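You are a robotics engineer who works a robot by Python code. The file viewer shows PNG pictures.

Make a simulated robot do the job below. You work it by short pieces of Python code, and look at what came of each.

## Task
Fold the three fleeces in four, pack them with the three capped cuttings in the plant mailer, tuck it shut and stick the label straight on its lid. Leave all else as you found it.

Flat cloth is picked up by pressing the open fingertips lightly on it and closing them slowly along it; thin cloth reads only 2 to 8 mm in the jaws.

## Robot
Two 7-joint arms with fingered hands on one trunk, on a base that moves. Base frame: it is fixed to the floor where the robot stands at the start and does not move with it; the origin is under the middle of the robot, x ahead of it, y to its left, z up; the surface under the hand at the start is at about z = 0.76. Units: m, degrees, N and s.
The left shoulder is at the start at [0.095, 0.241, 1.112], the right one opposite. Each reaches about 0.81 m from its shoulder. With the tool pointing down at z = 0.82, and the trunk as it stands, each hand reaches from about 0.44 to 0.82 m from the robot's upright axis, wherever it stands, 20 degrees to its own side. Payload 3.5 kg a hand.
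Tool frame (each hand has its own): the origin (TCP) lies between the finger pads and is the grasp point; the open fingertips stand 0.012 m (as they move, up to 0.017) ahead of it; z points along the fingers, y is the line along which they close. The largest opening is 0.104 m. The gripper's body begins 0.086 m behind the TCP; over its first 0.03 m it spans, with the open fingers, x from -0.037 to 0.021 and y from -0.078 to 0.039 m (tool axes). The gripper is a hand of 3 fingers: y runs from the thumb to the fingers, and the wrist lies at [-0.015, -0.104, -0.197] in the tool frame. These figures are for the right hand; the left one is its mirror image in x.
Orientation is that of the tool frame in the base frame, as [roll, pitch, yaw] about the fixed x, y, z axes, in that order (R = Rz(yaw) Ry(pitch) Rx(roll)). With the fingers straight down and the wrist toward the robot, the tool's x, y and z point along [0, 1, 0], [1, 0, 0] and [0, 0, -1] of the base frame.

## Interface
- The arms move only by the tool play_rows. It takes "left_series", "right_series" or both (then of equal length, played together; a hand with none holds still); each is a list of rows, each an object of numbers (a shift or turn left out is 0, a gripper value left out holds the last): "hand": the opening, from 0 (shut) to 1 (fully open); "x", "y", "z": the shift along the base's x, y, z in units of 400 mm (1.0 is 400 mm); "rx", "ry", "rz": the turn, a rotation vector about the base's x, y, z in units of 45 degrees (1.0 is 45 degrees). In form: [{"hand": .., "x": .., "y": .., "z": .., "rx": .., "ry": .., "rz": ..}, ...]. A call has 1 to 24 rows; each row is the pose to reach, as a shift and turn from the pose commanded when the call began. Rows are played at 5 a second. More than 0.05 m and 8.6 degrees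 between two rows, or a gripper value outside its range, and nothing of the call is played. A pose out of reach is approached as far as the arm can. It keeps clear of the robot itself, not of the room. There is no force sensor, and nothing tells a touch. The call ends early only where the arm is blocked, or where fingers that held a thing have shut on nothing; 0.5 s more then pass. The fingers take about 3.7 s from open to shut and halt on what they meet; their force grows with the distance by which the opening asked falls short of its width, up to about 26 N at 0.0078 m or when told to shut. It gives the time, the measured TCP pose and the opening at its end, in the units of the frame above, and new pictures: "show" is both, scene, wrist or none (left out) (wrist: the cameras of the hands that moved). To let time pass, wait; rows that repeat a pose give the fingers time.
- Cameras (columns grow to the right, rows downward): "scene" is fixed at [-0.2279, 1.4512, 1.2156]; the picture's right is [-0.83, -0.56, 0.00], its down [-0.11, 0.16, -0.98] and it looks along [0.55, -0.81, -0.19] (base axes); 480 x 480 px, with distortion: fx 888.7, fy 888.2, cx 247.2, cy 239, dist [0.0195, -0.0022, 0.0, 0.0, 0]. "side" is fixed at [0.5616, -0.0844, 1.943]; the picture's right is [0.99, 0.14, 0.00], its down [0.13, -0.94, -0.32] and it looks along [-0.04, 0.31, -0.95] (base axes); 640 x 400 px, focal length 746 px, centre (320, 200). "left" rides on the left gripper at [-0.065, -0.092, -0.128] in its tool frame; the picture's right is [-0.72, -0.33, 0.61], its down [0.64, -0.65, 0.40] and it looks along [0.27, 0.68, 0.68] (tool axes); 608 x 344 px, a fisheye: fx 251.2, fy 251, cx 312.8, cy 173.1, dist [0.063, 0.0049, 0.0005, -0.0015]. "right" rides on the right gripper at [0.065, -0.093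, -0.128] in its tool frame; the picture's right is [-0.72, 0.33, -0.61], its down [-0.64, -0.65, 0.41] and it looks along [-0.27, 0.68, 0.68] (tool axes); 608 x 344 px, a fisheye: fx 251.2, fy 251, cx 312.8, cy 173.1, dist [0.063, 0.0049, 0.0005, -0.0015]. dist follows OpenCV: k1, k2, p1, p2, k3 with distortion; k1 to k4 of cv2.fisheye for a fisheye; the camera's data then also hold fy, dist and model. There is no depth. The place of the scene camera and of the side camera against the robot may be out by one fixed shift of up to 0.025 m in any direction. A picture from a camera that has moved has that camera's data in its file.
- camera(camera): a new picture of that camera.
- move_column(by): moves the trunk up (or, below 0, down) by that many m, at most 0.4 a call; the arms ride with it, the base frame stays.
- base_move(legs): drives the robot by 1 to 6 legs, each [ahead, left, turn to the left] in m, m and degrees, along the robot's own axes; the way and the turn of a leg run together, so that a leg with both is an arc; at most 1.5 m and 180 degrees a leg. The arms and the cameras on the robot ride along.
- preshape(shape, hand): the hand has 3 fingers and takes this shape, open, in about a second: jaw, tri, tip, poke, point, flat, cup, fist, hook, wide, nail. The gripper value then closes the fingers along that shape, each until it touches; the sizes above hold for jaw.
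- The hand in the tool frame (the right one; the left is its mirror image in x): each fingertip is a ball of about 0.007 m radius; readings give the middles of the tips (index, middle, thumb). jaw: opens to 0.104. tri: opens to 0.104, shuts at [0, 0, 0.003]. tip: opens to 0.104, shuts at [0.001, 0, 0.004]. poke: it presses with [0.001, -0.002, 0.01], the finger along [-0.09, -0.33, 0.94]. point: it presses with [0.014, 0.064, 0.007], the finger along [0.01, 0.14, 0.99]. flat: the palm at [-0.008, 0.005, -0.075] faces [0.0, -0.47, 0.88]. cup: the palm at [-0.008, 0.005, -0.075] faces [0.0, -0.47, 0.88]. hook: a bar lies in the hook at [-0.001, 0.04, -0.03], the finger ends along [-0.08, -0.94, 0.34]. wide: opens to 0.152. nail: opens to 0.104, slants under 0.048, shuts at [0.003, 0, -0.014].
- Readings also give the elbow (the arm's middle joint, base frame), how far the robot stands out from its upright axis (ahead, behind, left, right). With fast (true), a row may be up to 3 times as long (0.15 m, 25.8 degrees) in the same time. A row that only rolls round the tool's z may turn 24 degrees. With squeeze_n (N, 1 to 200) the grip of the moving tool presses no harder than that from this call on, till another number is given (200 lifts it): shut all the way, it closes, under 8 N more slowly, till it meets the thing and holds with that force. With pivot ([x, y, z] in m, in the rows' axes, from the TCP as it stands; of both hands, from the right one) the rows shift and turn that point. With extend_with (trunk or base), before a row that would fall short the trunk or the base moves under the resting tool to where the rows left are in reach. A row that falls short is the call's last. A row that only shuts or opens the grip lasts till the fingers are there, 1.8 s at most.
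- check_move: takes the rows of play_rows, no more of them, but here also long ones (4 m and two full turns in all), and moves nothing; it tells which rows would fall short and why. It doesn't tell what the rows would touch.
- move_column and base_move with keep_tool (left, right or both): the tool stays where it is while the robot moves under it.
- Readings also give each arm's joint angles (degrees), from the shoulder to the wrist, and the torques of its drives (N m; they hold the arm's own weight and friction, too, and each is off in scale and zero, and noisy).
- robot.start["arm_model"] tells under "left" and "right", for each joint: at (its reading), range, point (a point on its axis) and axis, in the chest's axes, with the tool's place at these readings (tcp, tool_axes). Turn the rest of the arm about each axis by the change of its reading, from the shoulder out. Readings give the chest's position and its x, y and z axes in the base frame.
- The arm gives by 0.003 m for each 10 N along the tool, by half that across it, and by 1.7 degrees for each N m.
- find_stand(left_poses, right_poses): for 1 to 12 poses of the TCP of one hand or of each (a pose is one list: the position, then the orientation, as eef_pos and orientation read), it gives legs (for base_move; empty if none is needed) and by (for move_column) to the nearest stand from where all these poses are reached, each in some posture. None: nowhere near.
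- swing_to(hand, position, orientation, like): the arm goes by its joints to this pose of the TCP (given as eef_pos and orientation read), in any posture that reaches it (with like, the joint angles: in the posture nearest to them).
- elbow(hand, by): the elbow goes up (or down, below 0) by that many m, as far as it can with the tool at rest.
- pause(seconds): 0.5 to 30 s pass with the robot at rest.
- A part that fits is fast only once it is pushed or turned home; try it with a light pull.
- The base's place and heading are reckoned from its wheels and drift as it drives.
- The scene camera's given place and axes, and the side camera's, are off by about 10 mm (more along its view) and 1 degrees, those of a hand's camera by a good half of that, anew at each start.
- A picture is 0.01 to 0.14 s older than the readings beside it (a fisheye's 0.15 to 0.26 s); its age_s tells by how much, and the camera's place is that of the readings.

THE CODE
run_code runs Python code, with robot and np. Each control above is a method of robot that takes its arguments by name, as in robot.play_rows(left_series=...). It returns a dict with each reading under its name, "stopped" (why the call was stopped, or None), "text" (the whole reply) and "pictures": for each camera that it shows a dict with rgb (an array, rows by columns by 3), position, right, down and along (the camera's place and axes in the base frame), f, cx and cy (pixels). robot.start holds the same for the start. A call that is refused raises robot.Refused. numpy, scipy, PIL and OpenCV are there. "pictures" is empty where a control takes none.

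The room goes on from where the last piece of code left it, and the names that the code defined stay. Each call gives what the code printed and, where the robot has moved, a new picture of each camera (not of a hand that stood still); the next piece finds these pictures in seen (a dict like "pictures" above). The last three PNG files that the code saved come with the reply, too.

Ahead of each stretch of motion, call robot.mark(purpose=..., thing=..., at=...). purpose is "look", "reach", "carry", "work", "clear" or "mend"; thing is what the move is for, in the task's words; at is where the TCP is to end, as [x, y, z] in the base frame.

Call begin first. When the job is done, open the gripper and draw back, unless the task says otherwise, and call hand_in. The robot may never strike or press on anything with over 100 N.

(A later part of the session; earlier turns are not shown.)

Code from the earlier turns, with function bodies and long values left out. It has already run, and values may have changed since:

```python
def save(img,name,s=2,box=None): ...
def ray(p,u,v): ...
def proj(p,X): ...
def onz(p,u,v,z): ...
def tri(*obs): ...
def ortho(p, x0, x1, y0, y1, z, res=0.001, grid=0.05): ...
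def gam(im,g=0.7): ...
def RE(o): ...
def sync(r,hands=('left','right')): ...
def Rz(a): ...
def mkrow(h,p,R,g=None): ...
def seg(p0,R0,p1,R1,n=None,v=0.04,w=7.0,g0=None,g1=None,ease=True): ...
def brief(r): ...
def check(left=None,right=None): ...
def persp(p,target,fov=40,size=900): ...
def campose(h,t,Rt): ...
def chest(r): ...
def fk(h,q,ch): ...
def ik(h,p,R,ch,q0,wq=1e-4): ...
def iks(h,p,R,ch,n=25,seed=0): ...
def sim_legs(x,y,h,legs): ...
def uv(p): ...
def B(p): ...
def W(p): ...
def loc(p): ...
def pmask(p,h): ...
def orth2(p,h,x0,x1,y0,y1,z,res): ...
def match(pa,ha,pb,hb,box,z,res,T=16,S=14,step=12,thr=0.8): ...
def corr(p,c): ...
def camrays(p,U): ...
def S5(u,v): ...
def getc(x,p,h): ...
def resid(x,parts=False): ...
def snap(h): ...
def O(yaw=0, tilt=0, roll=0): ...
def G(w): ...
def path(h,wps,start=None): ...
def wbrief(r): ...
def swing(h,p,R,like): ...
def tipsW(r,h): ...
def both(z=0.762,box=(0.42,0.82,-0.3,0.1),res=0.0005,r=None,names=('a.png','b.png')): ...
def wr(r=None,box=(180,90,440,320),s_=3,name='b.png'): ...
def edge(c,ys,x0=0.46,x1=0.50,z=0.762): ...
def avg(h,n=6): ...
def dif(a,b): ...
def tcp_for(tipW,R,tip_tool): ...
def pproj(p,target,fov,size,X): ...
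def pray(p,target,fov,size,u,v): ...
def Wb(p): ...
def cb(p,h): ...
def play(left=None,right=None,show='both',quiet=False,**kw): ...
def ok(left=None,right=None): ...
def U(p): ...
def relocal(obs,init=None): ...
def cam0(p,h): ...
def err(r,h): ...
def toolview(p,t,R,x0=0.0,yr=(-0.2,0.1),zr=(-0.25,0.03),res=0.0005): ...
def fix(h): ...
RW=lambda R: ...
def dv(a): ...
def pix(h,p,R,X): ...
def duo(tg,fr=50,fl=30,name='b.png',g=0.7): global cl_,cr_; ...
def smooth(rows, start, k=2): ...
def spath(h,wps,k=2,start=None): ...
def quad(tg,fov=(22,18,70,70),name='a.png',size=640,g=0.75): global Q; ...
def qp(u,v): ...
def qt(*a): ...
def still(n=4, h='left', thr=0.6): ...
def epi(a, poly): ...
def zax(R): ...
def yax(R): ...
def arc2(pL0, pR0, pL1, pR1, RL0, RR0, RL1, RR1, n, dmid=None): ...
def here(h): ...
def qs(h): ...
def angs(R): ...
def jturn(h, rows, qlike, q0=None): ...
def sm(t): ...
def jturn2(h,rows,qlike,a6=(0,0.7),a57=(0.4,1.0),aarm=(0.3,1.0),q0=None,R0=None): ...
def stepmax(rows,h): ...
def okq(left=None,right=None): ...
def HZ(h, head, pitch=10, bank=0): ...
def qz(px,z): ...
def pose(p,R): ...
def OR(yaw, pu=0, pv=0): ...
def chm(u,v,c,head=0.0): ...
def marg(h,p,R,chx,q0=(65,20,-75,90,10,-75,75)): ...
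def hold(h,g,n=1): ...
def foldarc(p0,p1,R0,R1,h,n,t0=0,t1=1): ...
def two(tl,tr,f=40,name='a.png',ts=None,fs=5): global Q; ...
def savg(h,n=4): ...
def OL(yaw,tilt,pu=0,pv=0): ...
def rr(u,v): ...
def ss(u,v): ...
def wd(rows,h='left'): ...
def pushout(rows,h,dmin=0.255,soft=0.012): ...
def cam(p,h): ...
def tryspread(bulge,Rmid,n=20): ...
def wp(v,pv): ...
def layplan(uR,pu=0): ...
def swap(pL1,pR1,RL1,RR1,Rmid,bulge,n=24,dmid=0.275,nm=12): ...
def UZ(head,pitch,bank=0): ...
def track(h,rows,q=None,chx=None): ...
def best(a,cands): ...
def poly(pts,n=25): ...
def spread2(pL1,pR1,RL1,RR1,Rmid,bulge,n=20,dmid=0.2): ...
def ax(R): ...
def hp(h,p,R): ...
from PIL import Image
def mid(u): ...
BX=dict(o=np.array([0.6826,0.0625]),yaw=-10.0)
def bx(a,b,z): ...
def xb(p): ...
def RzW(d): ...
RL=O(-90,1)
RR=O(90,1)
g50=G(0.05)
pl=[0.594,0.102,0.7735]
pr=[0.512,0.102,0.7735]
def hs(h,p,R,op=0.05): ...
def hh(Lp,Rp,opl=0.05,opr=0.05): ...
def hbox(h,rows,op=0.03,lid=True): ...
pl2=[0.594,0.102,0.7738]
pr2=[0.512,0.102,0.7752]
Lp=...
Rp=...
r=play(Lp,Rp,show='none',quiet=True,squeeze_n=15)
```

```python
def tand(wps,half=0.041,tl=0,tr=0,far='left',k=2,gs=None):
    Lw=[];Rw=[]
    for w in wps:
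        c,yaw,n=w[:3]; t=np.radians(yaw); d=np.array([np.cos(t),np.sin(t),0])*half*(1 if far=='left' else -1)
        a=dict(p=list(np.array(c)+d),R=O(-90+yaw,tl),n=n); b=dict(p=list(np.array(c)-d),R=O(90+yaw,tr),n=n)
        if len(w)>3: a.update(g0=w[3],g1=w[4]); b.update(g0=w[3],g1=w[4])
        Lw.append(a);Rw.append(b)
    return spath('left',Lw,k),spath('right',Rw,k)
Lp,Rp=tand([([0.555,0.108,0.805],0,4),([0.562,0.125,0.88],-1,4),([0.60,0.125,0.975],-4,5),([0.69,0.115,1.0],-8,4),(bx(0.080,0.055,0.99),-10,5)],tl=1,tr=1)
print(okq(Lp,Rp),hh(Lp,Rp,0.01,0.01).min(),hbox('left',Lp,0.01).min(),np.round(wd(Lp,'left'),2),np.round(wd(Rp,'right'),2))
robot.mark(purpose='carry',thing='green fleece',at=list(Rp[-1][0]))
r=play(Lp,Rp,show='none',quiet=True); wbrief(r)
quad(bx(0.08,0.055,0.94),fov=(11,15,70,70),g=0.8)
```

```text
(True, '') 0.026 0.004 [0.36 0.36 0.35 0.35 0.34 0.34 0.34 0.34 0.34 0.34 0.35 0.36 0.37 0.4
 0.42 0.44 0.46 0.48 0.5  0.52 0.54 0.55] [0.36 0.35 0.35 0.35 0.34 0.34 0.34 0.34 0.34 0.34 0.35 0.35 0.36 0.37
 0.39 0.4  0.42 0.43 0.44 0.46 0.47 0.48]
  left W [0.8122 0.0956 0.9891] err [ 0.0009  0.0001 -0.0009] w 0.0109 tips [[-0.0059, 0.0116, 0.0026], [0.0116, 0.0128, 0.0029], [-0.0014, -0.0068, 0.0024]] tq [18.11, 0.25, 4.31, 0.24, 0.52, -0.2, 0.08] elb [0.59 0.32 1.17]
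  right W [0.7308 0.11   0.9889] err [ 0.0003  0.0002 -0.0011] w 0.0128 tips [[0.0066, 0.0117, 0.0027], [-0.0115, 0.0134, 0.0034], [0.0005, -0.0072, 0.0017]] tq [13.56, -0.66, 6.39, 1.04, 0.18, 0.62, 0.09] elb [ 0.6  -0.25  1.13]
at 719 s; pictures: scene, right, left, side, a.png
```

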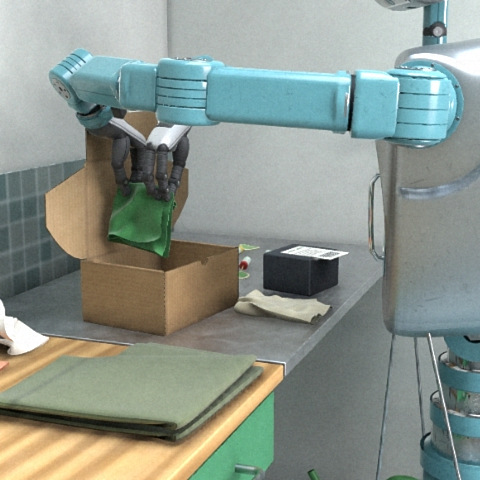

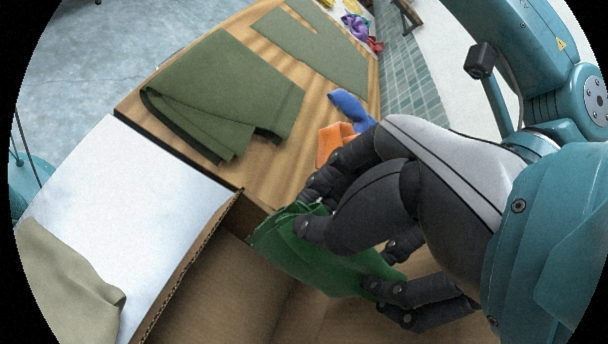

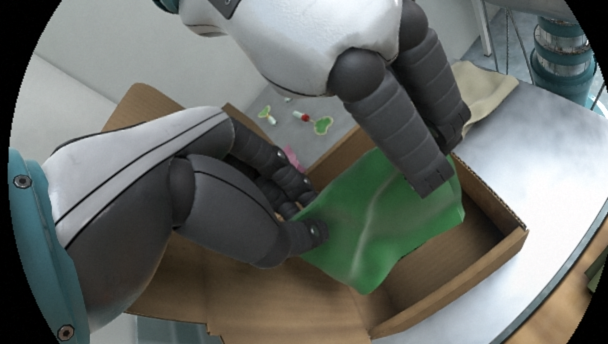

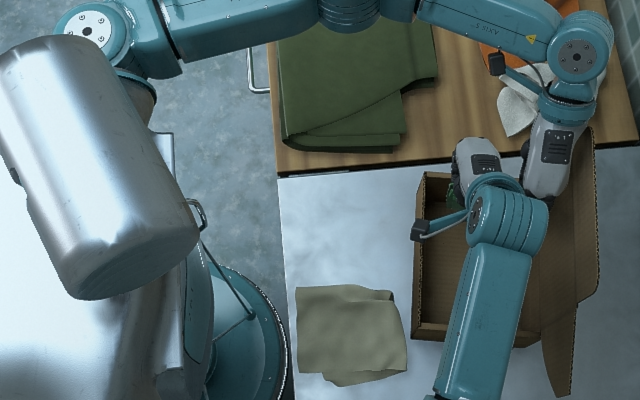

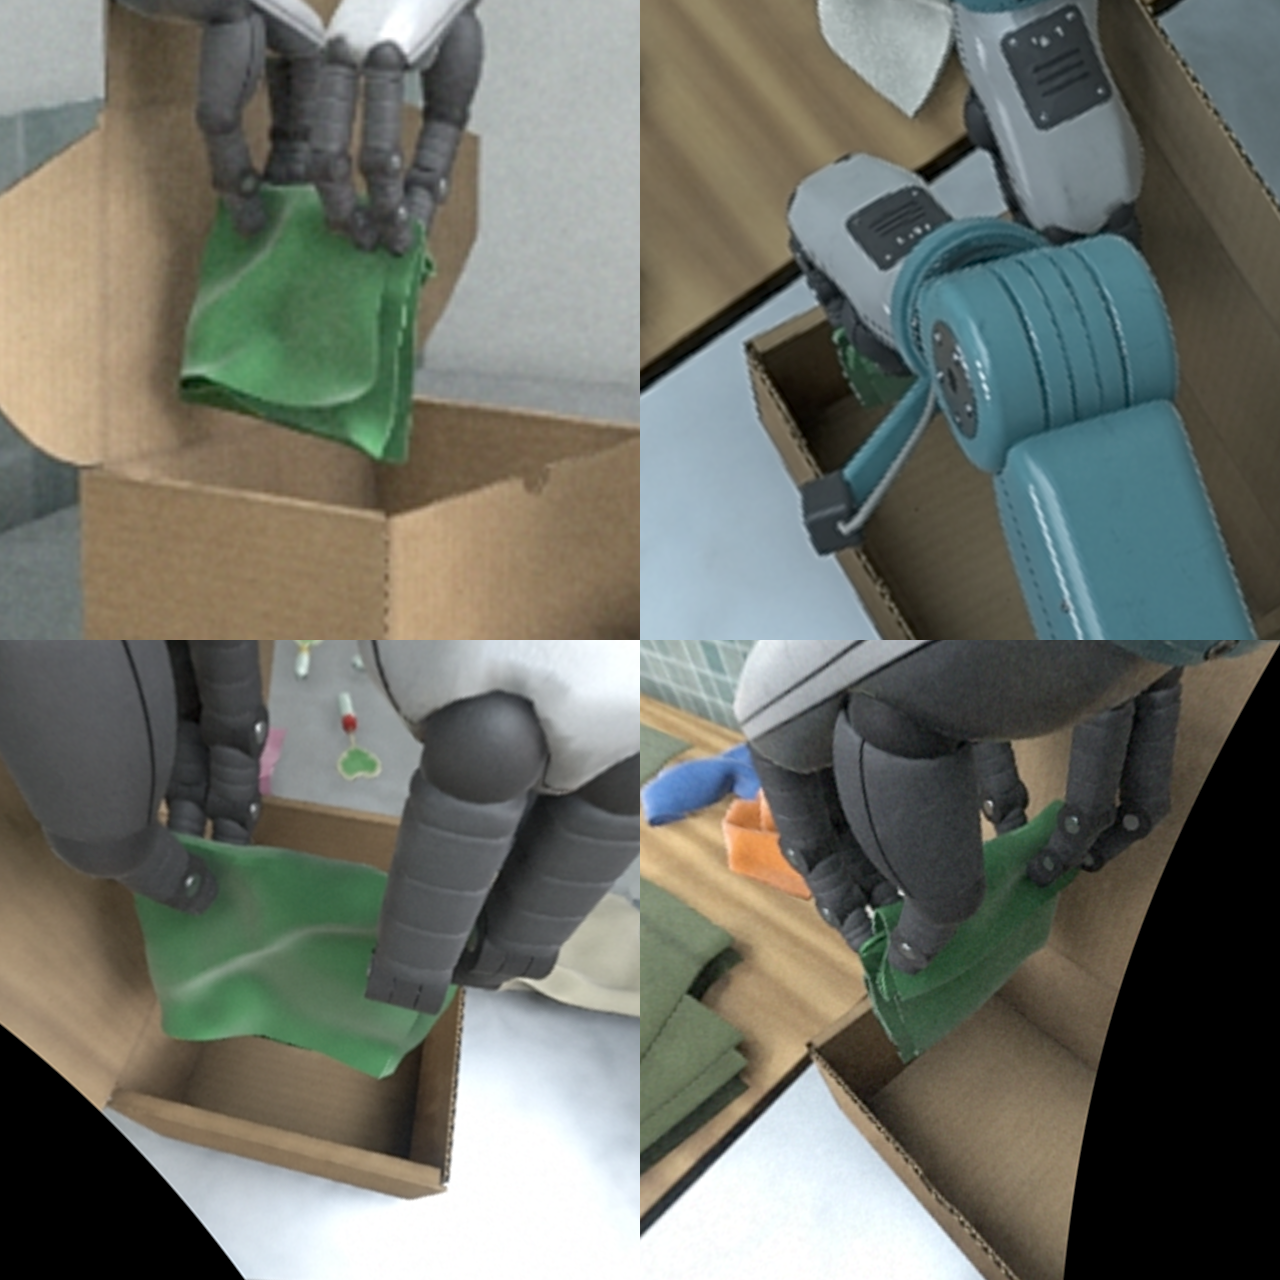

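```python
def tandb(wps,a=0.080,half=0.041,k=2):
    Lw=[];Rw=[]
    for w in wps:
        b,z,ll,lr,n=w[:5]
        A_=dict(p=bx(a+half,b,z),R=RzW(BX['yaw'])*OL(-90,1,ll,0),n=n); B_=dict(p=bx(a-half,b,z),R=RzW(BX['yaw'])*OL(90,1,lr,0),n=n)
        if len(w)>5: A_.update(g0=w[5],g1=w[6]); B_.update(g0=w[5],g1=w[6])
        Lw.append(A_);Rw.append(B_)
    return spath('left',Lw,k),spath('right',Rw,k)
Lp,Rp=tandb([(0.06,0.93,7,3,4),(0.066,0.866,7,3,4),(0.042,0.854,7,3,3),(0.014,0.834,7,3,3),(-0.010,0.806,7,3,3),(-0.019,0.783,6,2,4)])
print(okq(Lp,Rp),hh(Lp,Rp,0.01,0.01),hbox('left',Lp,0.01),hbox('right',Rp,0.01),np.round(wd(Lp,'left'),2))
print(hbox('left',Lp[-1:],0.05),hbox('right',Rp[-1:],0.05))
print('lid',qt((104,125),(110,1103)) )
cs=savg('side',3)
```

```text
(True, '') [0.024 0.022 0.021 0.019 0.019 0.019 0.019 0.019 0.019 0.019 0.019 0.019
 0.019 0.019 0.019 0.019 0.019 0.019 0.019 0.019 0.019] [0.004 0.008 0.013 0.016 0.016 0.014 0.014 0.01  0.007 0.006 0.005 0.004
 0.004 0.004 0.004 0.004 0.004 0.003 0.002 0.001 0.   ] [0.077 0.074 0.069 0.055 0.041 0.03  0.017 0.007 0.008 0.012 0.012 0.011
 0.009 0.009 0.009 0.009 0.009 0.009 0.01  0.01  0.01 ] [0.55 0.54 0.53 0.53 0.53 0.53 0.53 0.53 0.54 0.54 0.54 0.54 0.54 0.54
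 0.54 0.55 0.55 0.55 0.55 0.56 0.56]
[0.] [0.01]
lid (array([0.8164, 0.1912, 1.0328]), [0.0154, 0.0154])
at 719 s; pictures: scene, side
```

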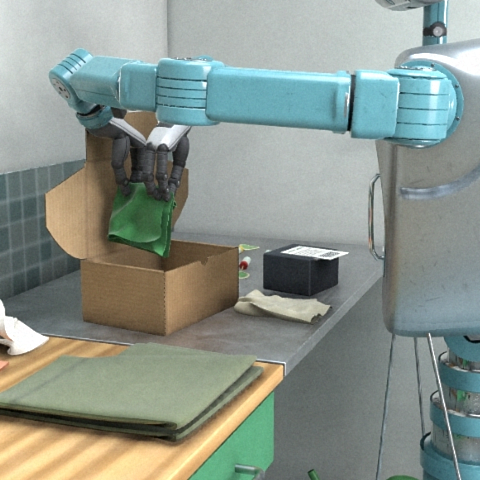

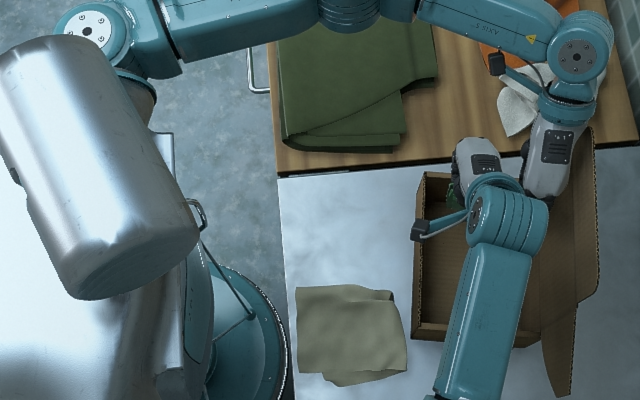

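```python
Lp,Rp=tandb([(0.06,0.93,8,3,4),(0.066,0.866,8,3,4),(0.042,0.854,8,3,3),(0.014,0.834,8,3,3),(-0.010,0.806,8,3,3),(-0.019,0.783,8,3,4)])
robot.mark(purpose='carry',thing='green fleece',at=list(Rp[-1][0]))
r=play(Lp,Rp,show='none',quiet=True); wbrief(r)
quad(bx(0.08,0.0,0.78),fov=(13,15,80,80),g=0.65)
```

```text
left W [0.799  0.0229 0.7824] err [ 0.0005  0.0002 -0.0006] w 0.0109 tips [[-0.0059, 0.0116, 0.0026], [0.0116, 0.0128, 0.0029], [-0.0014, -0.0068, 0.0024]] tq [16.65, -0.56, 4.11, 1.18, 0.36, -0.23, 0.05] elb [0.59 0.28 1.06]
  right W [0.718  0.0366 0.7826] err [ 0.0004 -0.0003 -0.0004] w 0.0128 tips [[0.0066, 0.0117, 0.0027], [-0.0115, 0.0134, 0.0034], [0.0005, -0.0072, 0.0017]] tq [10.75, -0.42, 5.08, 2.1, 0.27, 0.16, 0.14] elb [ 0.56 -0.31  1.03]
at 724 s; pictures: scene, right, left, side, a.png
```

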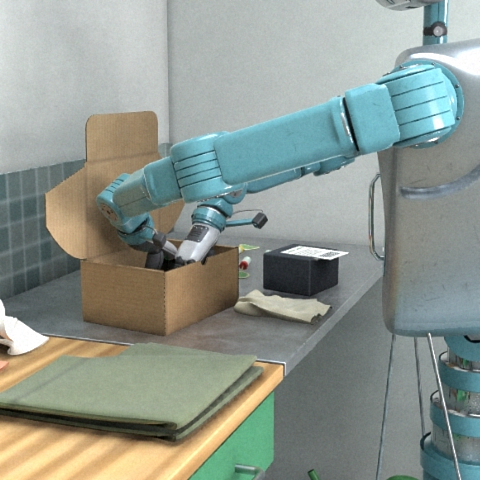

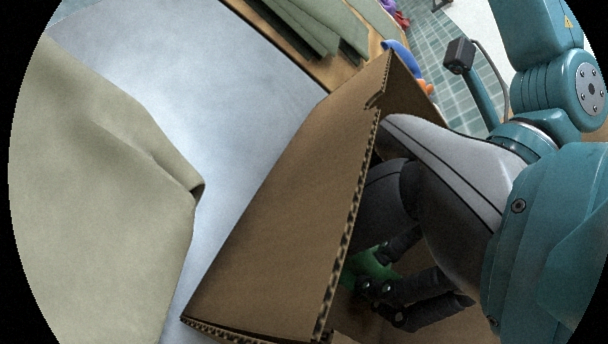

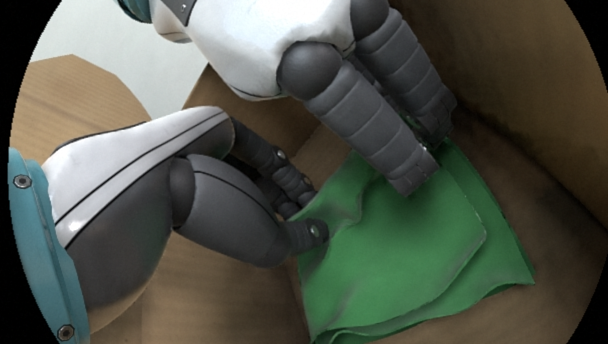

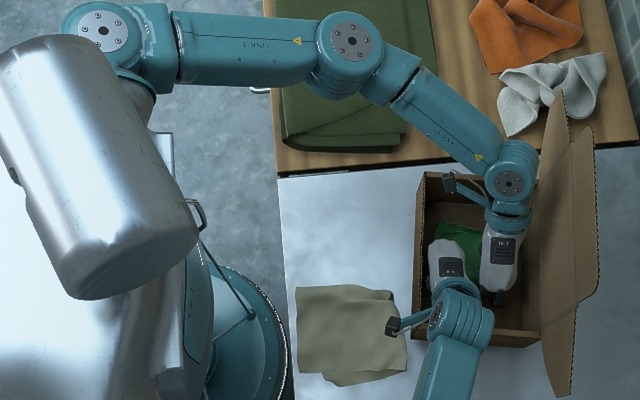

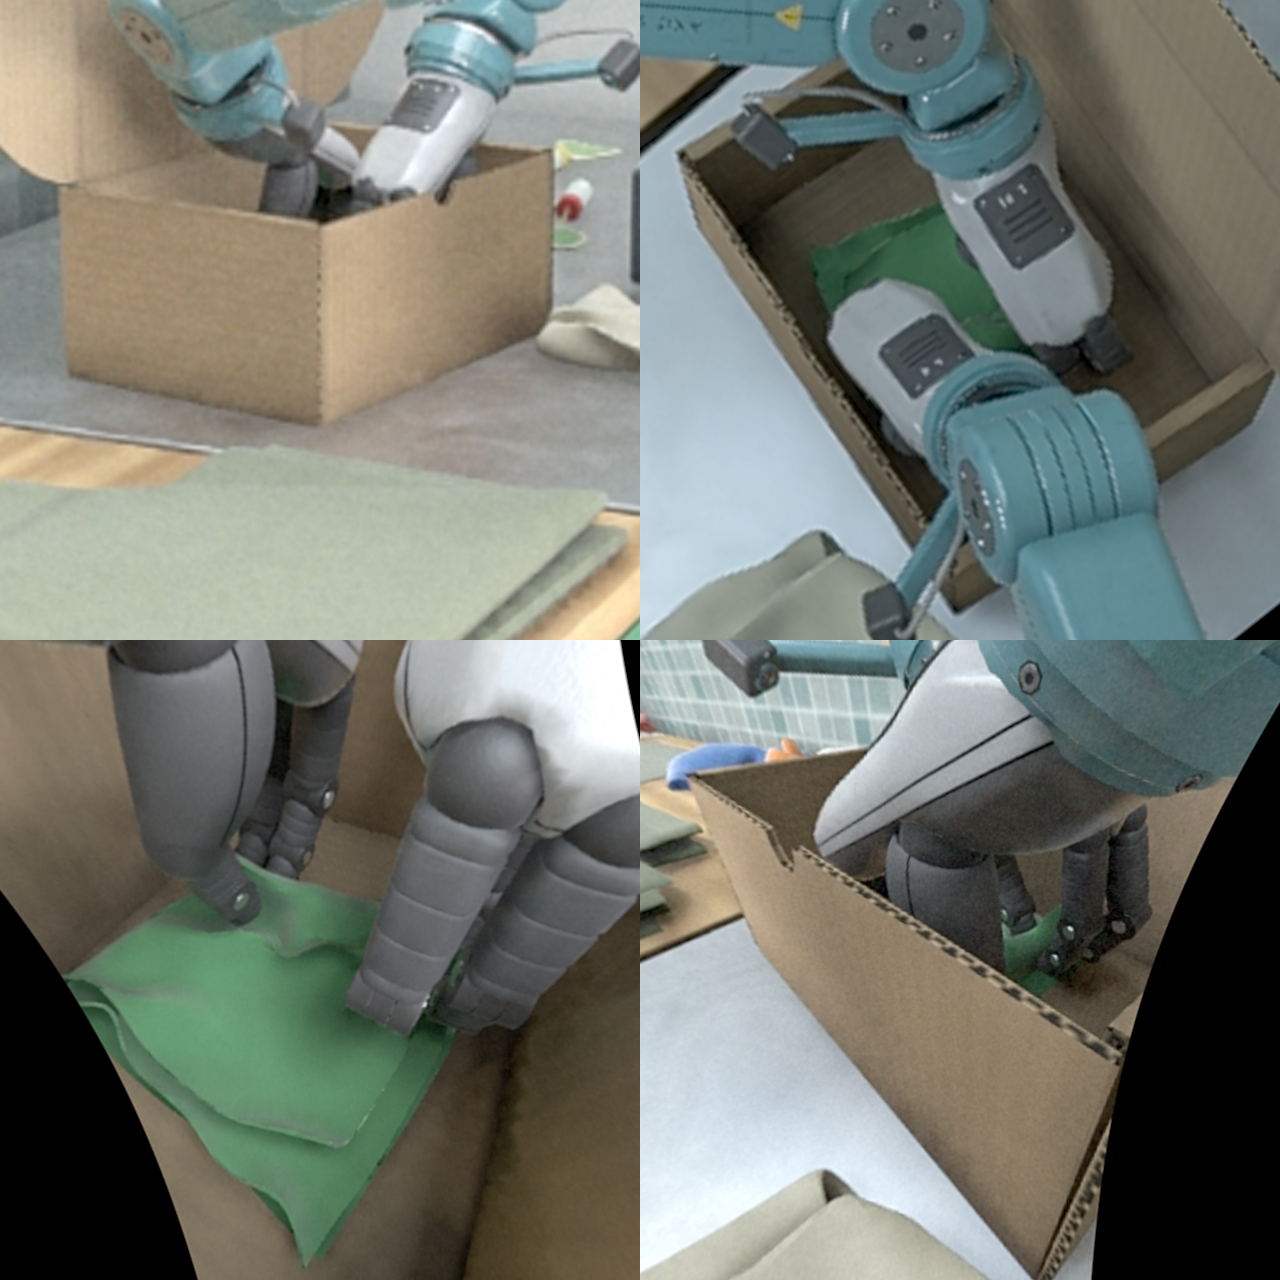

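```python
Lp,Rp=tandb([(-0.019,0.7795,8,3,2),(-0.019,0.7795,8,3,8,G(0.013),G(0.052)),(-0.016,0.81,8,3,3),(-0.005,0.90,8,3,4,G(0.052),G(0.05)),(0.0,0.95,8,3,3)],k=1)
print(okq(Lp,Rp),hbox('left',Lp,0.05).min(),hbox('right',Rp,0.05).min())
robot.mark(purpose='clear',thing='green fleece',at=list(Rp[-1][0]))
r=play(Lp,Rp,show='none',quiet=True); wbrief(r)
quad(bx(0.08,0.0,0.78),fov=(13,15,60,60),g=0.65)
```

```text
(True, '') 0.007 0.009
  left W [0.8025 0.0421 0.9491] err [ 0.0006  0.0007 -0.0009] w 0.0501 tips [[-0.0056, 0.032, 0.0038], [0.0109, 0.0329, 0.004], [-0.0004, -0.0325, 0.0028]] tq [17.4, -0.66, 5.41, 0.21, 0.48, -0.29, 0.07] elb [0.59 0.33 1.15]
  right W [0.7217 0.0555 0.9491] err [ 0.0007 -0.0001 -0.0009] w 0.0507 tips [[0.0058, 0.0314, 0.0043], [-0.0116, 0.0325, 0.0042], [-0.0001, -0.0328, 0.0031]] tq [12.93, -1.02, 6.52, 0.91, 0.19, 0.56, 0.04] elb [ 0.59 -0.31  1.12]
at 730 s; pictures: scene, right, left, side, a.png
```

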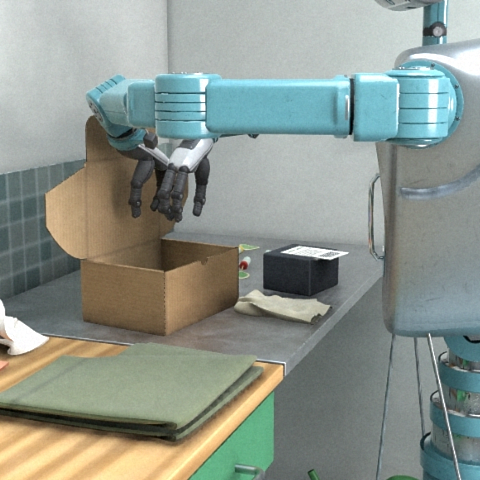

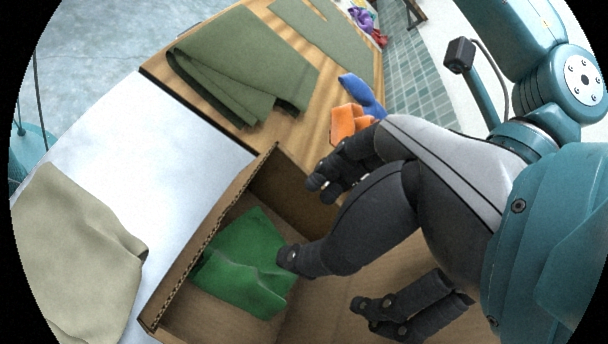

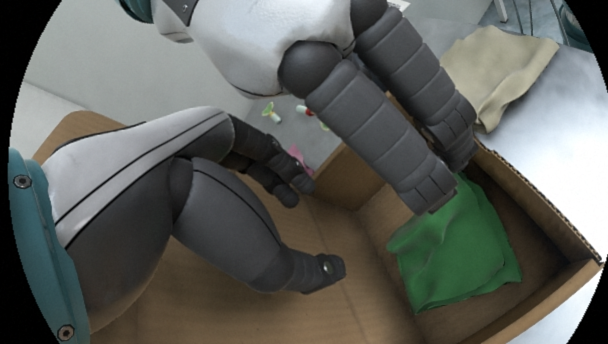

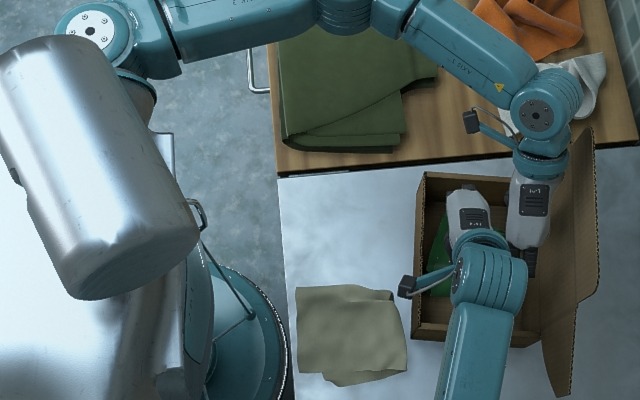

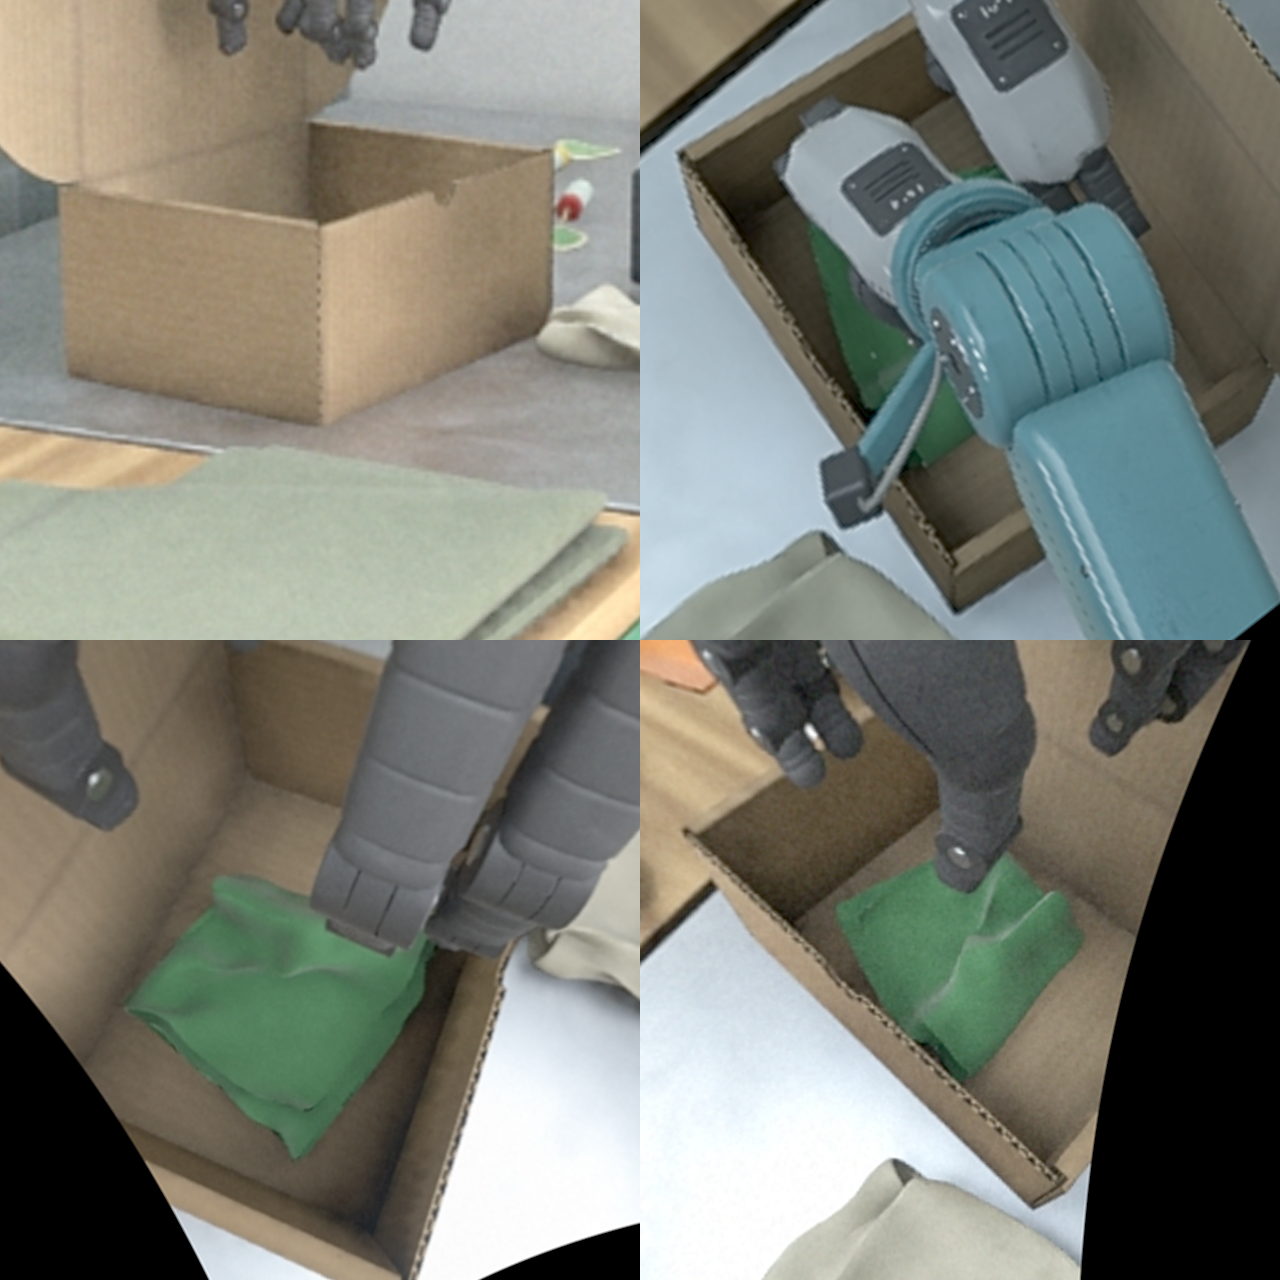

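```python
print('FL',qt((679,153),(321,226),(684,832)),'FR',qt((955,570),(552,151),(1062,1187)))
print('BR',qt((1272,372),(312,122)))
for n,px in dict(hemnear=((296,1158),(836,908)),ridgefar=((220,880),(1050,893)),mid=((272,968),(968,940)),floorBR=((243,775),(1135,935))).items():
    p,e=qt(*px); print(n,xb(p).round(3),e)
for px in ((1084,942),(965,1079),(836,908),(1005,855)): print(xb(qz(px,0.768)).round(3))
print(xb(qz((126,1009),0.768)).round(3),xb(qz((296,1158),0.768)).round(3))
cs=savg('side',4)
im=ortho(cs,0.46,0.72,-0.17,0.10,0.77,0.0003,0.05)
cc=savg('scene',4); cr=savg('right',3)
im2=np.vstack([persp(cc,[0.565,-0.03,0.775],8,433),persp(cr,[0.565,-0.03,0.775],50,433)])
print(im.shape,im2.shape)
h=min(im.shape[0],im2.shape[0])
Image.fromarray(gam(np.hstack([im[:h],im2[:h]]),0.8).astype(np.uint8)).save('b.png')
```

```text
FL (array([0.7035, 0.1758, 0.8694]), [0.0029, 0.0031, 0.0039]) FR (array([ 0.6627, -0.0564,  0.8686]), [0.0024, 0.0021, 0.0039])
BR (array([ 0.8306, -0.0872,  0.865 ]), [0.0003, 0.0003])
hemnear [0.056 0.097 0.761] [0.0029, 0.0029]
ridgefar [ 0.144 -0.015  0.799] [0.0004, 0.0004]
mid [0.103 0.011 0.765] [0.0025, 0.0025]
floorBR [ 0.152 -0.072  0.809] [0.0034, 0.0034]
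[ 0.149 -0.046  0.768]
[ 0.031 -0.051  0.768]
[0.056 0.091 0.768]
[0.167 0.038 0.768]
[0.168 0.063 0.768] [0.053 0.098 0.768]
(867, 901, 3) (866, 433, 3)
at 730 s; pictures: b.png
```

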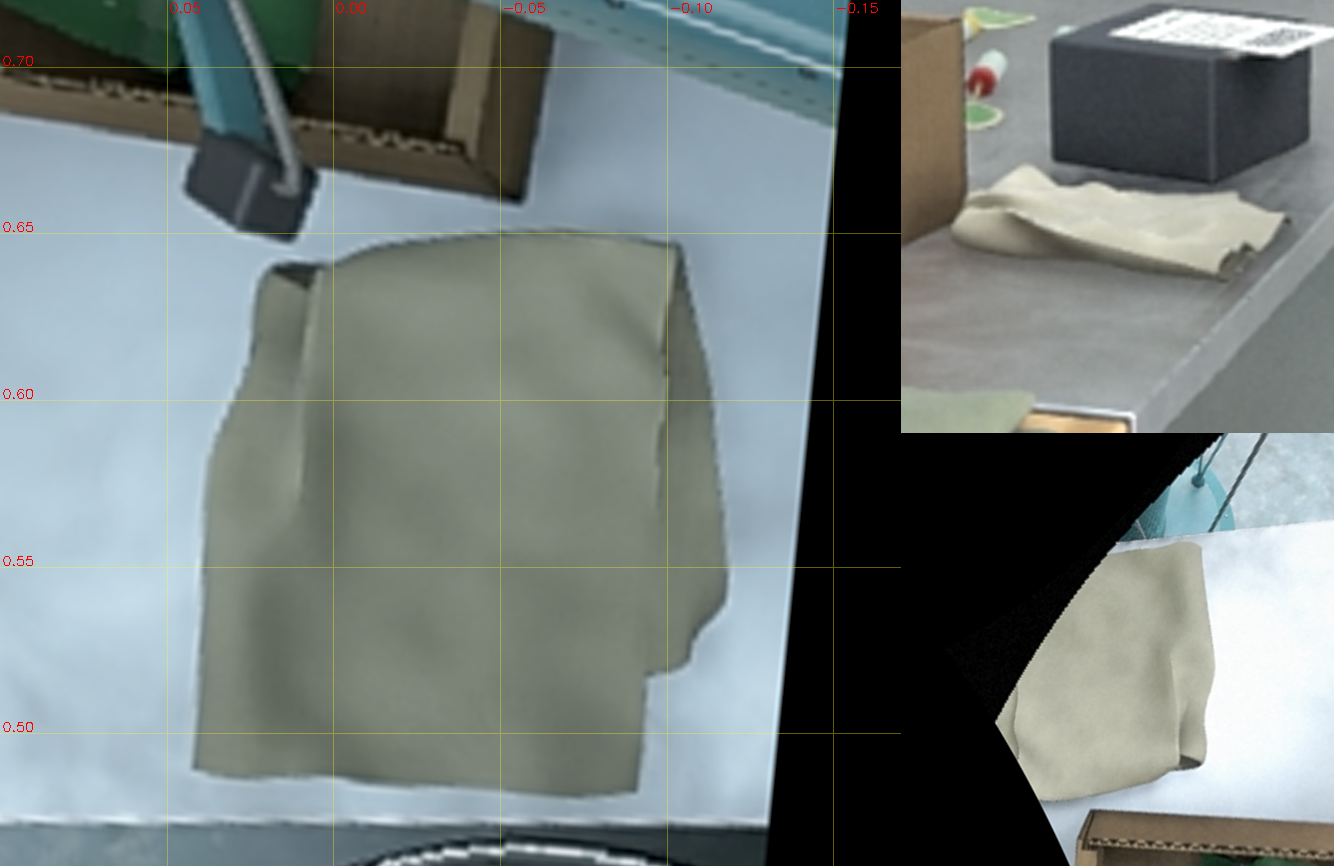

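```python
Rl=RzW(-13)*OL(-90,1,9,0)
Lp=spath('left',[dict(p=bx(0.122,-0.010,0.88),R=Rl,n=4,g0=G(0.05),g1=G(0.028)),dict(p=bx(0.123,-0.014,0.805),R=Rl,n=4),dict(p=bx(0.123,-0.014,0.7765),R=Rl,n=4),dict(p=bx(0.123,-0.014,0.7765),R=Rl,n=7,g0=G(0.028),g1=G(0.066)),dict(p=bx(0.12,-0.008,0.83),R=Rl,n=2),dict(p=bx(0.115,0.0,0.92),R=Rl,n=3,g0=G(0.066),g1=G(0.05))],k=1)
Rp=spath('right',[dict(p=[0.63,0.03,0.93],R=O(86,1),n=5),dict(p=[0.55,0.01,0.875],R=O(88,1),n=6),dict(p=[0.535,0.0,0.86],R=O(88,1),n=13)])
print(okq(Lp,Rp),hbox('left',Lp,0.06),hbox('right',Rp,0.05).min(),hh(Lp,Rp).min(),np.round(wd(Rp,'right').min() if hasattr(wd(Rp,'right'),'min') else min(wd(Rp,'right')),3),np.round(max(wd(Lp,'left')),3))
robot.mark(purpose='work',thing='green fleece',at=list(B(bx(0.123,-0.014,0.7765))))
r=play(Lp,Rp,show='none',quiet=True); wbrief(r)
quad(bx(0.08,0.0,0.78),fov=(13,15,60,60),g=0.65)
```

```text
(True, '') [0.008 0.006 0.005 0.004 0.004 0.004 0.003 0.003 0.003 0.003 0.003 0.003
 0.003 0.003 0.003 0.003 0.003 0.003 0.003 0.005 0.006 0.008 0.009 0.011] 0.056 0.034 0.284 0.557
  left W [0.7968 0.0434 0.9192] err [ 0.0007  0.001  -0.0008] w 0.0488 tips [[-0.006, 0.032, 0.0039], [0.0108, 0.0322, 0.0045], [0.0, -0.0309, 0.0028]] tq [17.07, -0.35, 5.63, 0.1, 0.58, -0.17, 0.01] elb [0.59 0.33 1.13]
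  right W [0.535  0.0002 0.8593] err [-0.      0.0002 -0.0007] w 0.0507 tips [[0.0058, 0.0314, 0.0043], [-0.0116, 0.0325, 0.0042], [-0.0001, -0.0328, 0.0031]] tq [8.88, 0.54, 5.13, 2.44, 0.17, 0.48, 0.03] elb [ 0.54 -0.39  1.06]
at 735 s; pictures: scene, right, left, side, a.png
```

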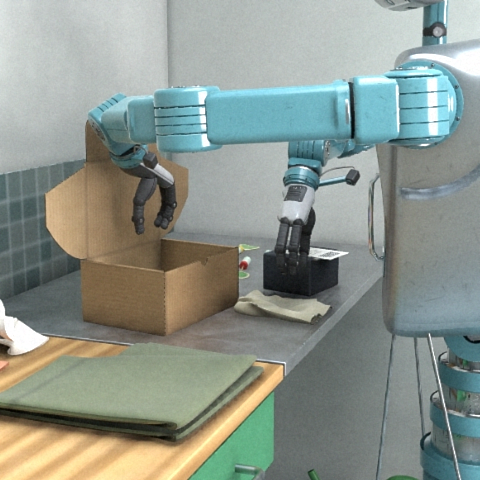

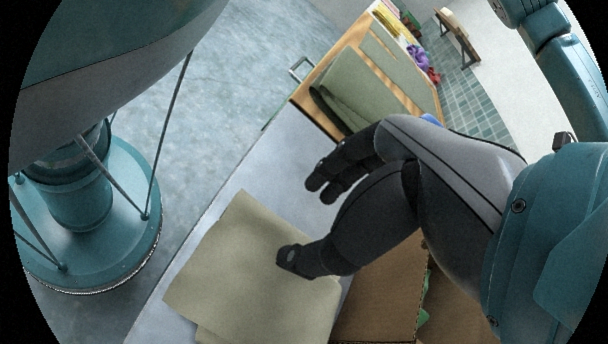

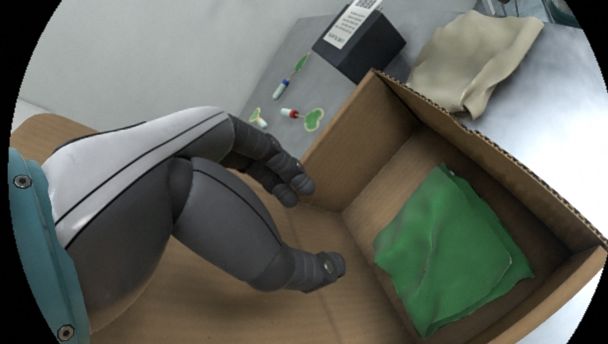

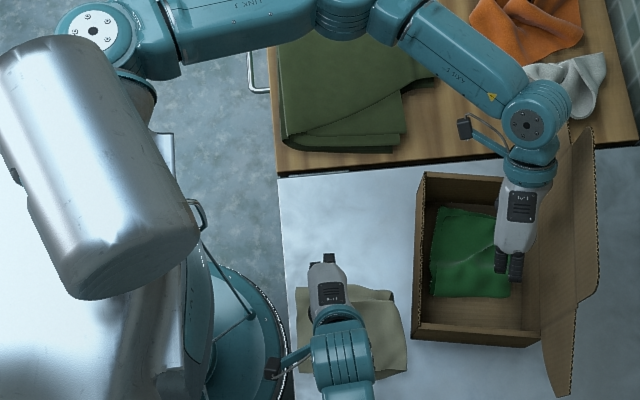

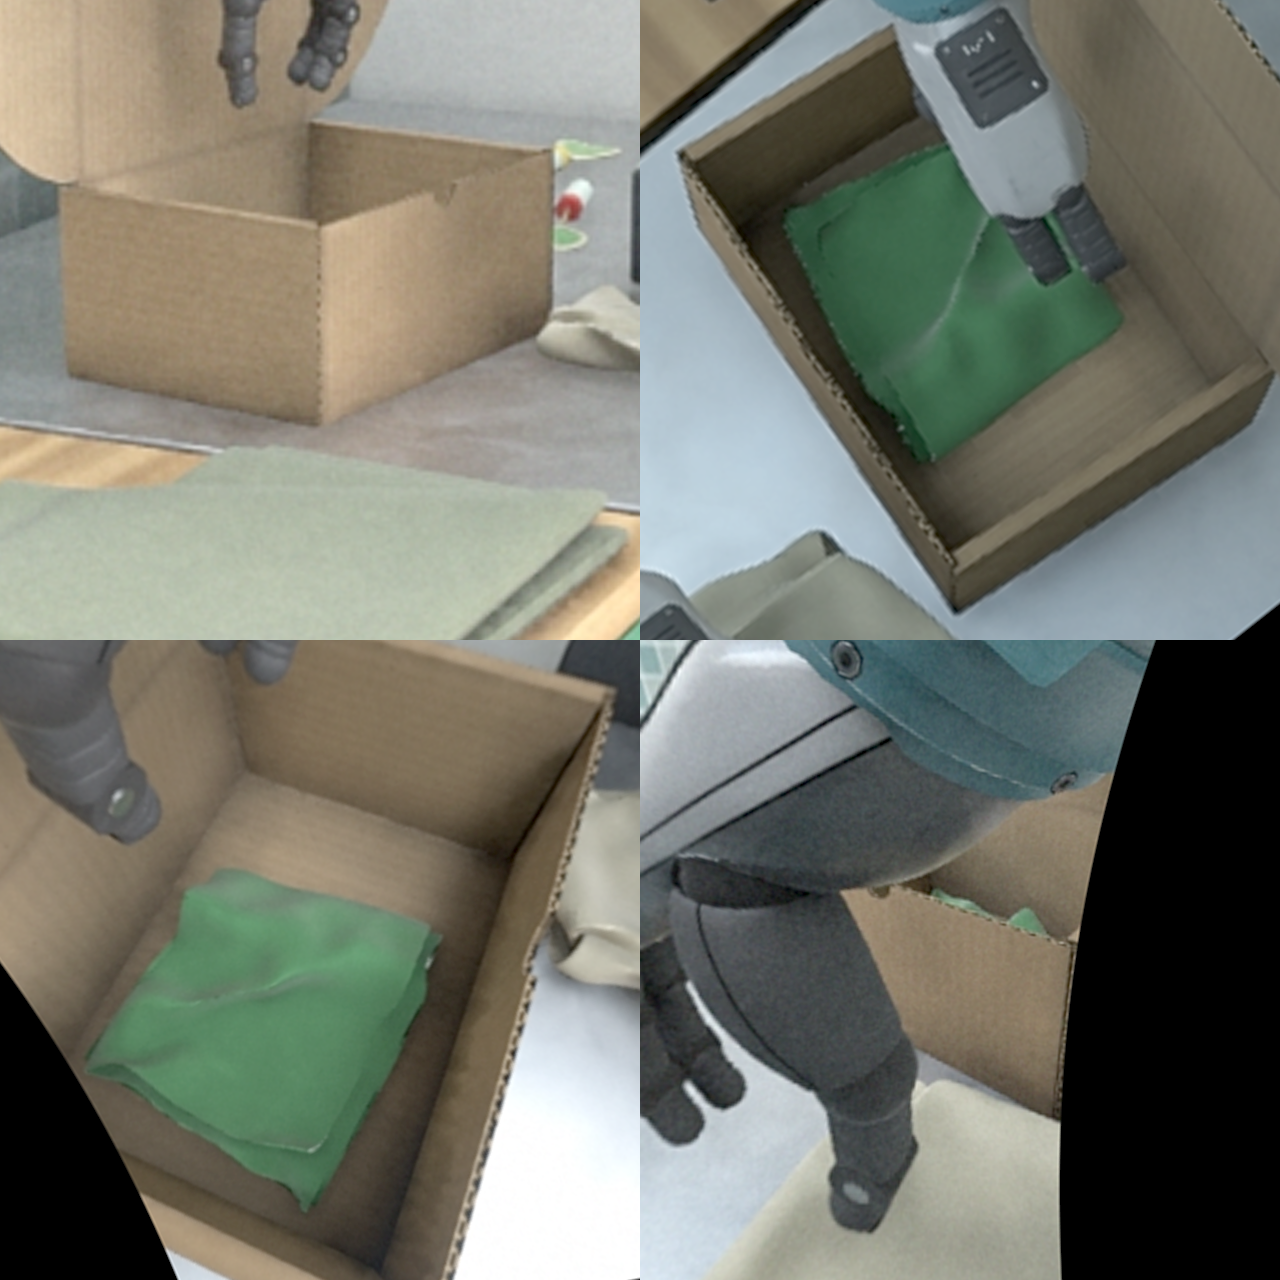

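```python
RL=O(-94,1); RR=O(86,1)
pl=[0.602,-0.0205,0.7738]; pr=[0.520,-0.015,0.7752]
Lp=spath('left',[dict(p=[0.70,0.02,0.925],R=OL(-97,1,4,0),n=5,g0=g50,g1=g50),dict(p=[0.622,-0.012,0.895],R=RL,n=4),dict(p=[0.604,-0.02,0.83],R=RL,n=4),dict(p=[pl[0],pl[1],0.80],R=RL,n=2),dict(p=pl,R=RL,n=5)])
Rp=spath('right',[dict(p=[0.522,-0.01,0.835],R=RR,n=5,g0=g50,g1=g50),dict(p=[0.519,-0.015,0.81],R=RR,n=8),dict(p=[pr[0],pr[1],0.80],R=RR,n=2),dict(p=pr,R=RR,n=5)])
print(okq(Lp,Rp),hbox('left',Lp,0.05),hh(Lp,Rp),np.round(min(wd(Rp,'right')),3),track('right',Rp)[-1][2:])
```

```text
(True, '') [0.028 0.045 0.062 0.052 0.043 0.035 0.029 0.024 0.025 0.027 0.027 0.031
 0.035 0.036 0.032 0.03  0.029 0.029 0.029 0.029] [0.171 0.156 0.141 0.126 0.11  0.092 0.074 0.058 0.045 0.039 0.035 0.033
 0.03  0.029 0.027 0.026 0.026 0.026 0.026 0.026] 0.276 (array([ 0.5058, -0.3986,  1.0181]), array([ 0.5276, -0.1237,  0.9705]))
at 735 s; pictures: scene, side
```

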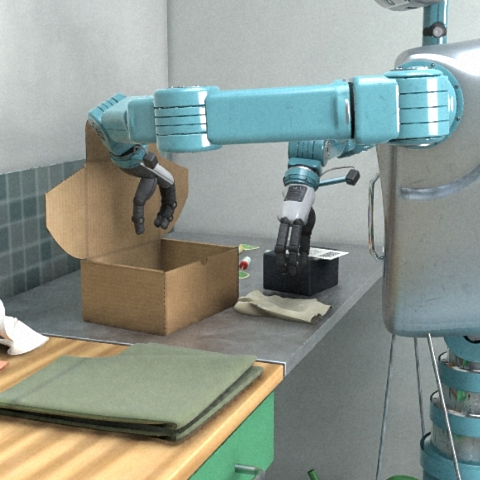

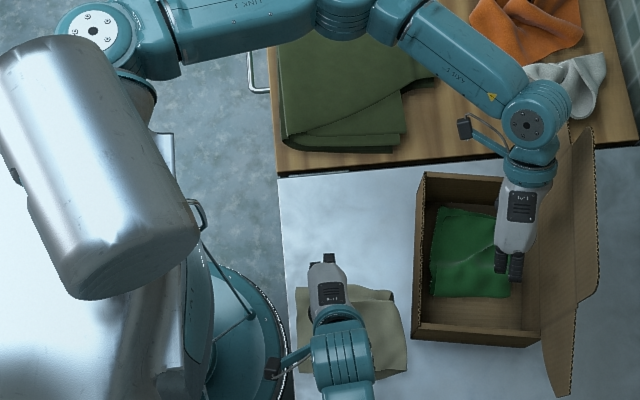

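```python
robot.mark(purpose='reach',thing='beige fleece',at=list(B(pr)))
r=play(Lp,Rp,show='none',quiet=True); wbrief(r); print(tipsW(r,'left'),tipsW(r,'right'))
quad([0.562,-0.03,0.77],fov=(10,13,70,70),g=0.8)
```

```text
left W [ 0.603  -0.0205  0.7743] err [0.001  0.0003 0.0005] w 0.0501 tips [[-0.0059, 0.0324, 0.0041], [0.0108, 0.0322, 0.0045], [0.0002, -0.0328, 0.0025]] tq [11.77, -0.76, 4.37, 0.85, 0.0, -0.23, -0.01] elb [0.59 0.33 1.1 ]
  right W [ 0.5202 -0.0144  0.7759] err [0.0001 0.0006 0.0007] w 0.051 tips [[0.0058, 0.0314, 0.0043], [-0.0116, 0.0325, 0.0042], [0.0001, -0.0331, 0.0038]] tq [7.22, 0.91, 3.56, 2.28, 0.21, 0.07, 0.08] elb [ 0.51 -0.4   1.02]
[[ 0.5948 -0.0524  0.7708]
 [ 0.6115 -0.0535  0.7704]
 [ 0.6056  0.0122  0.7712]] [[ 0.5167  0.0174  0.7722]
 [ 0.5341  0.0172  0.7723]
 [ 0.5178 -0.0474  0.7715]]
at 740 s; pictures: scene, right, left, side, a.png
```

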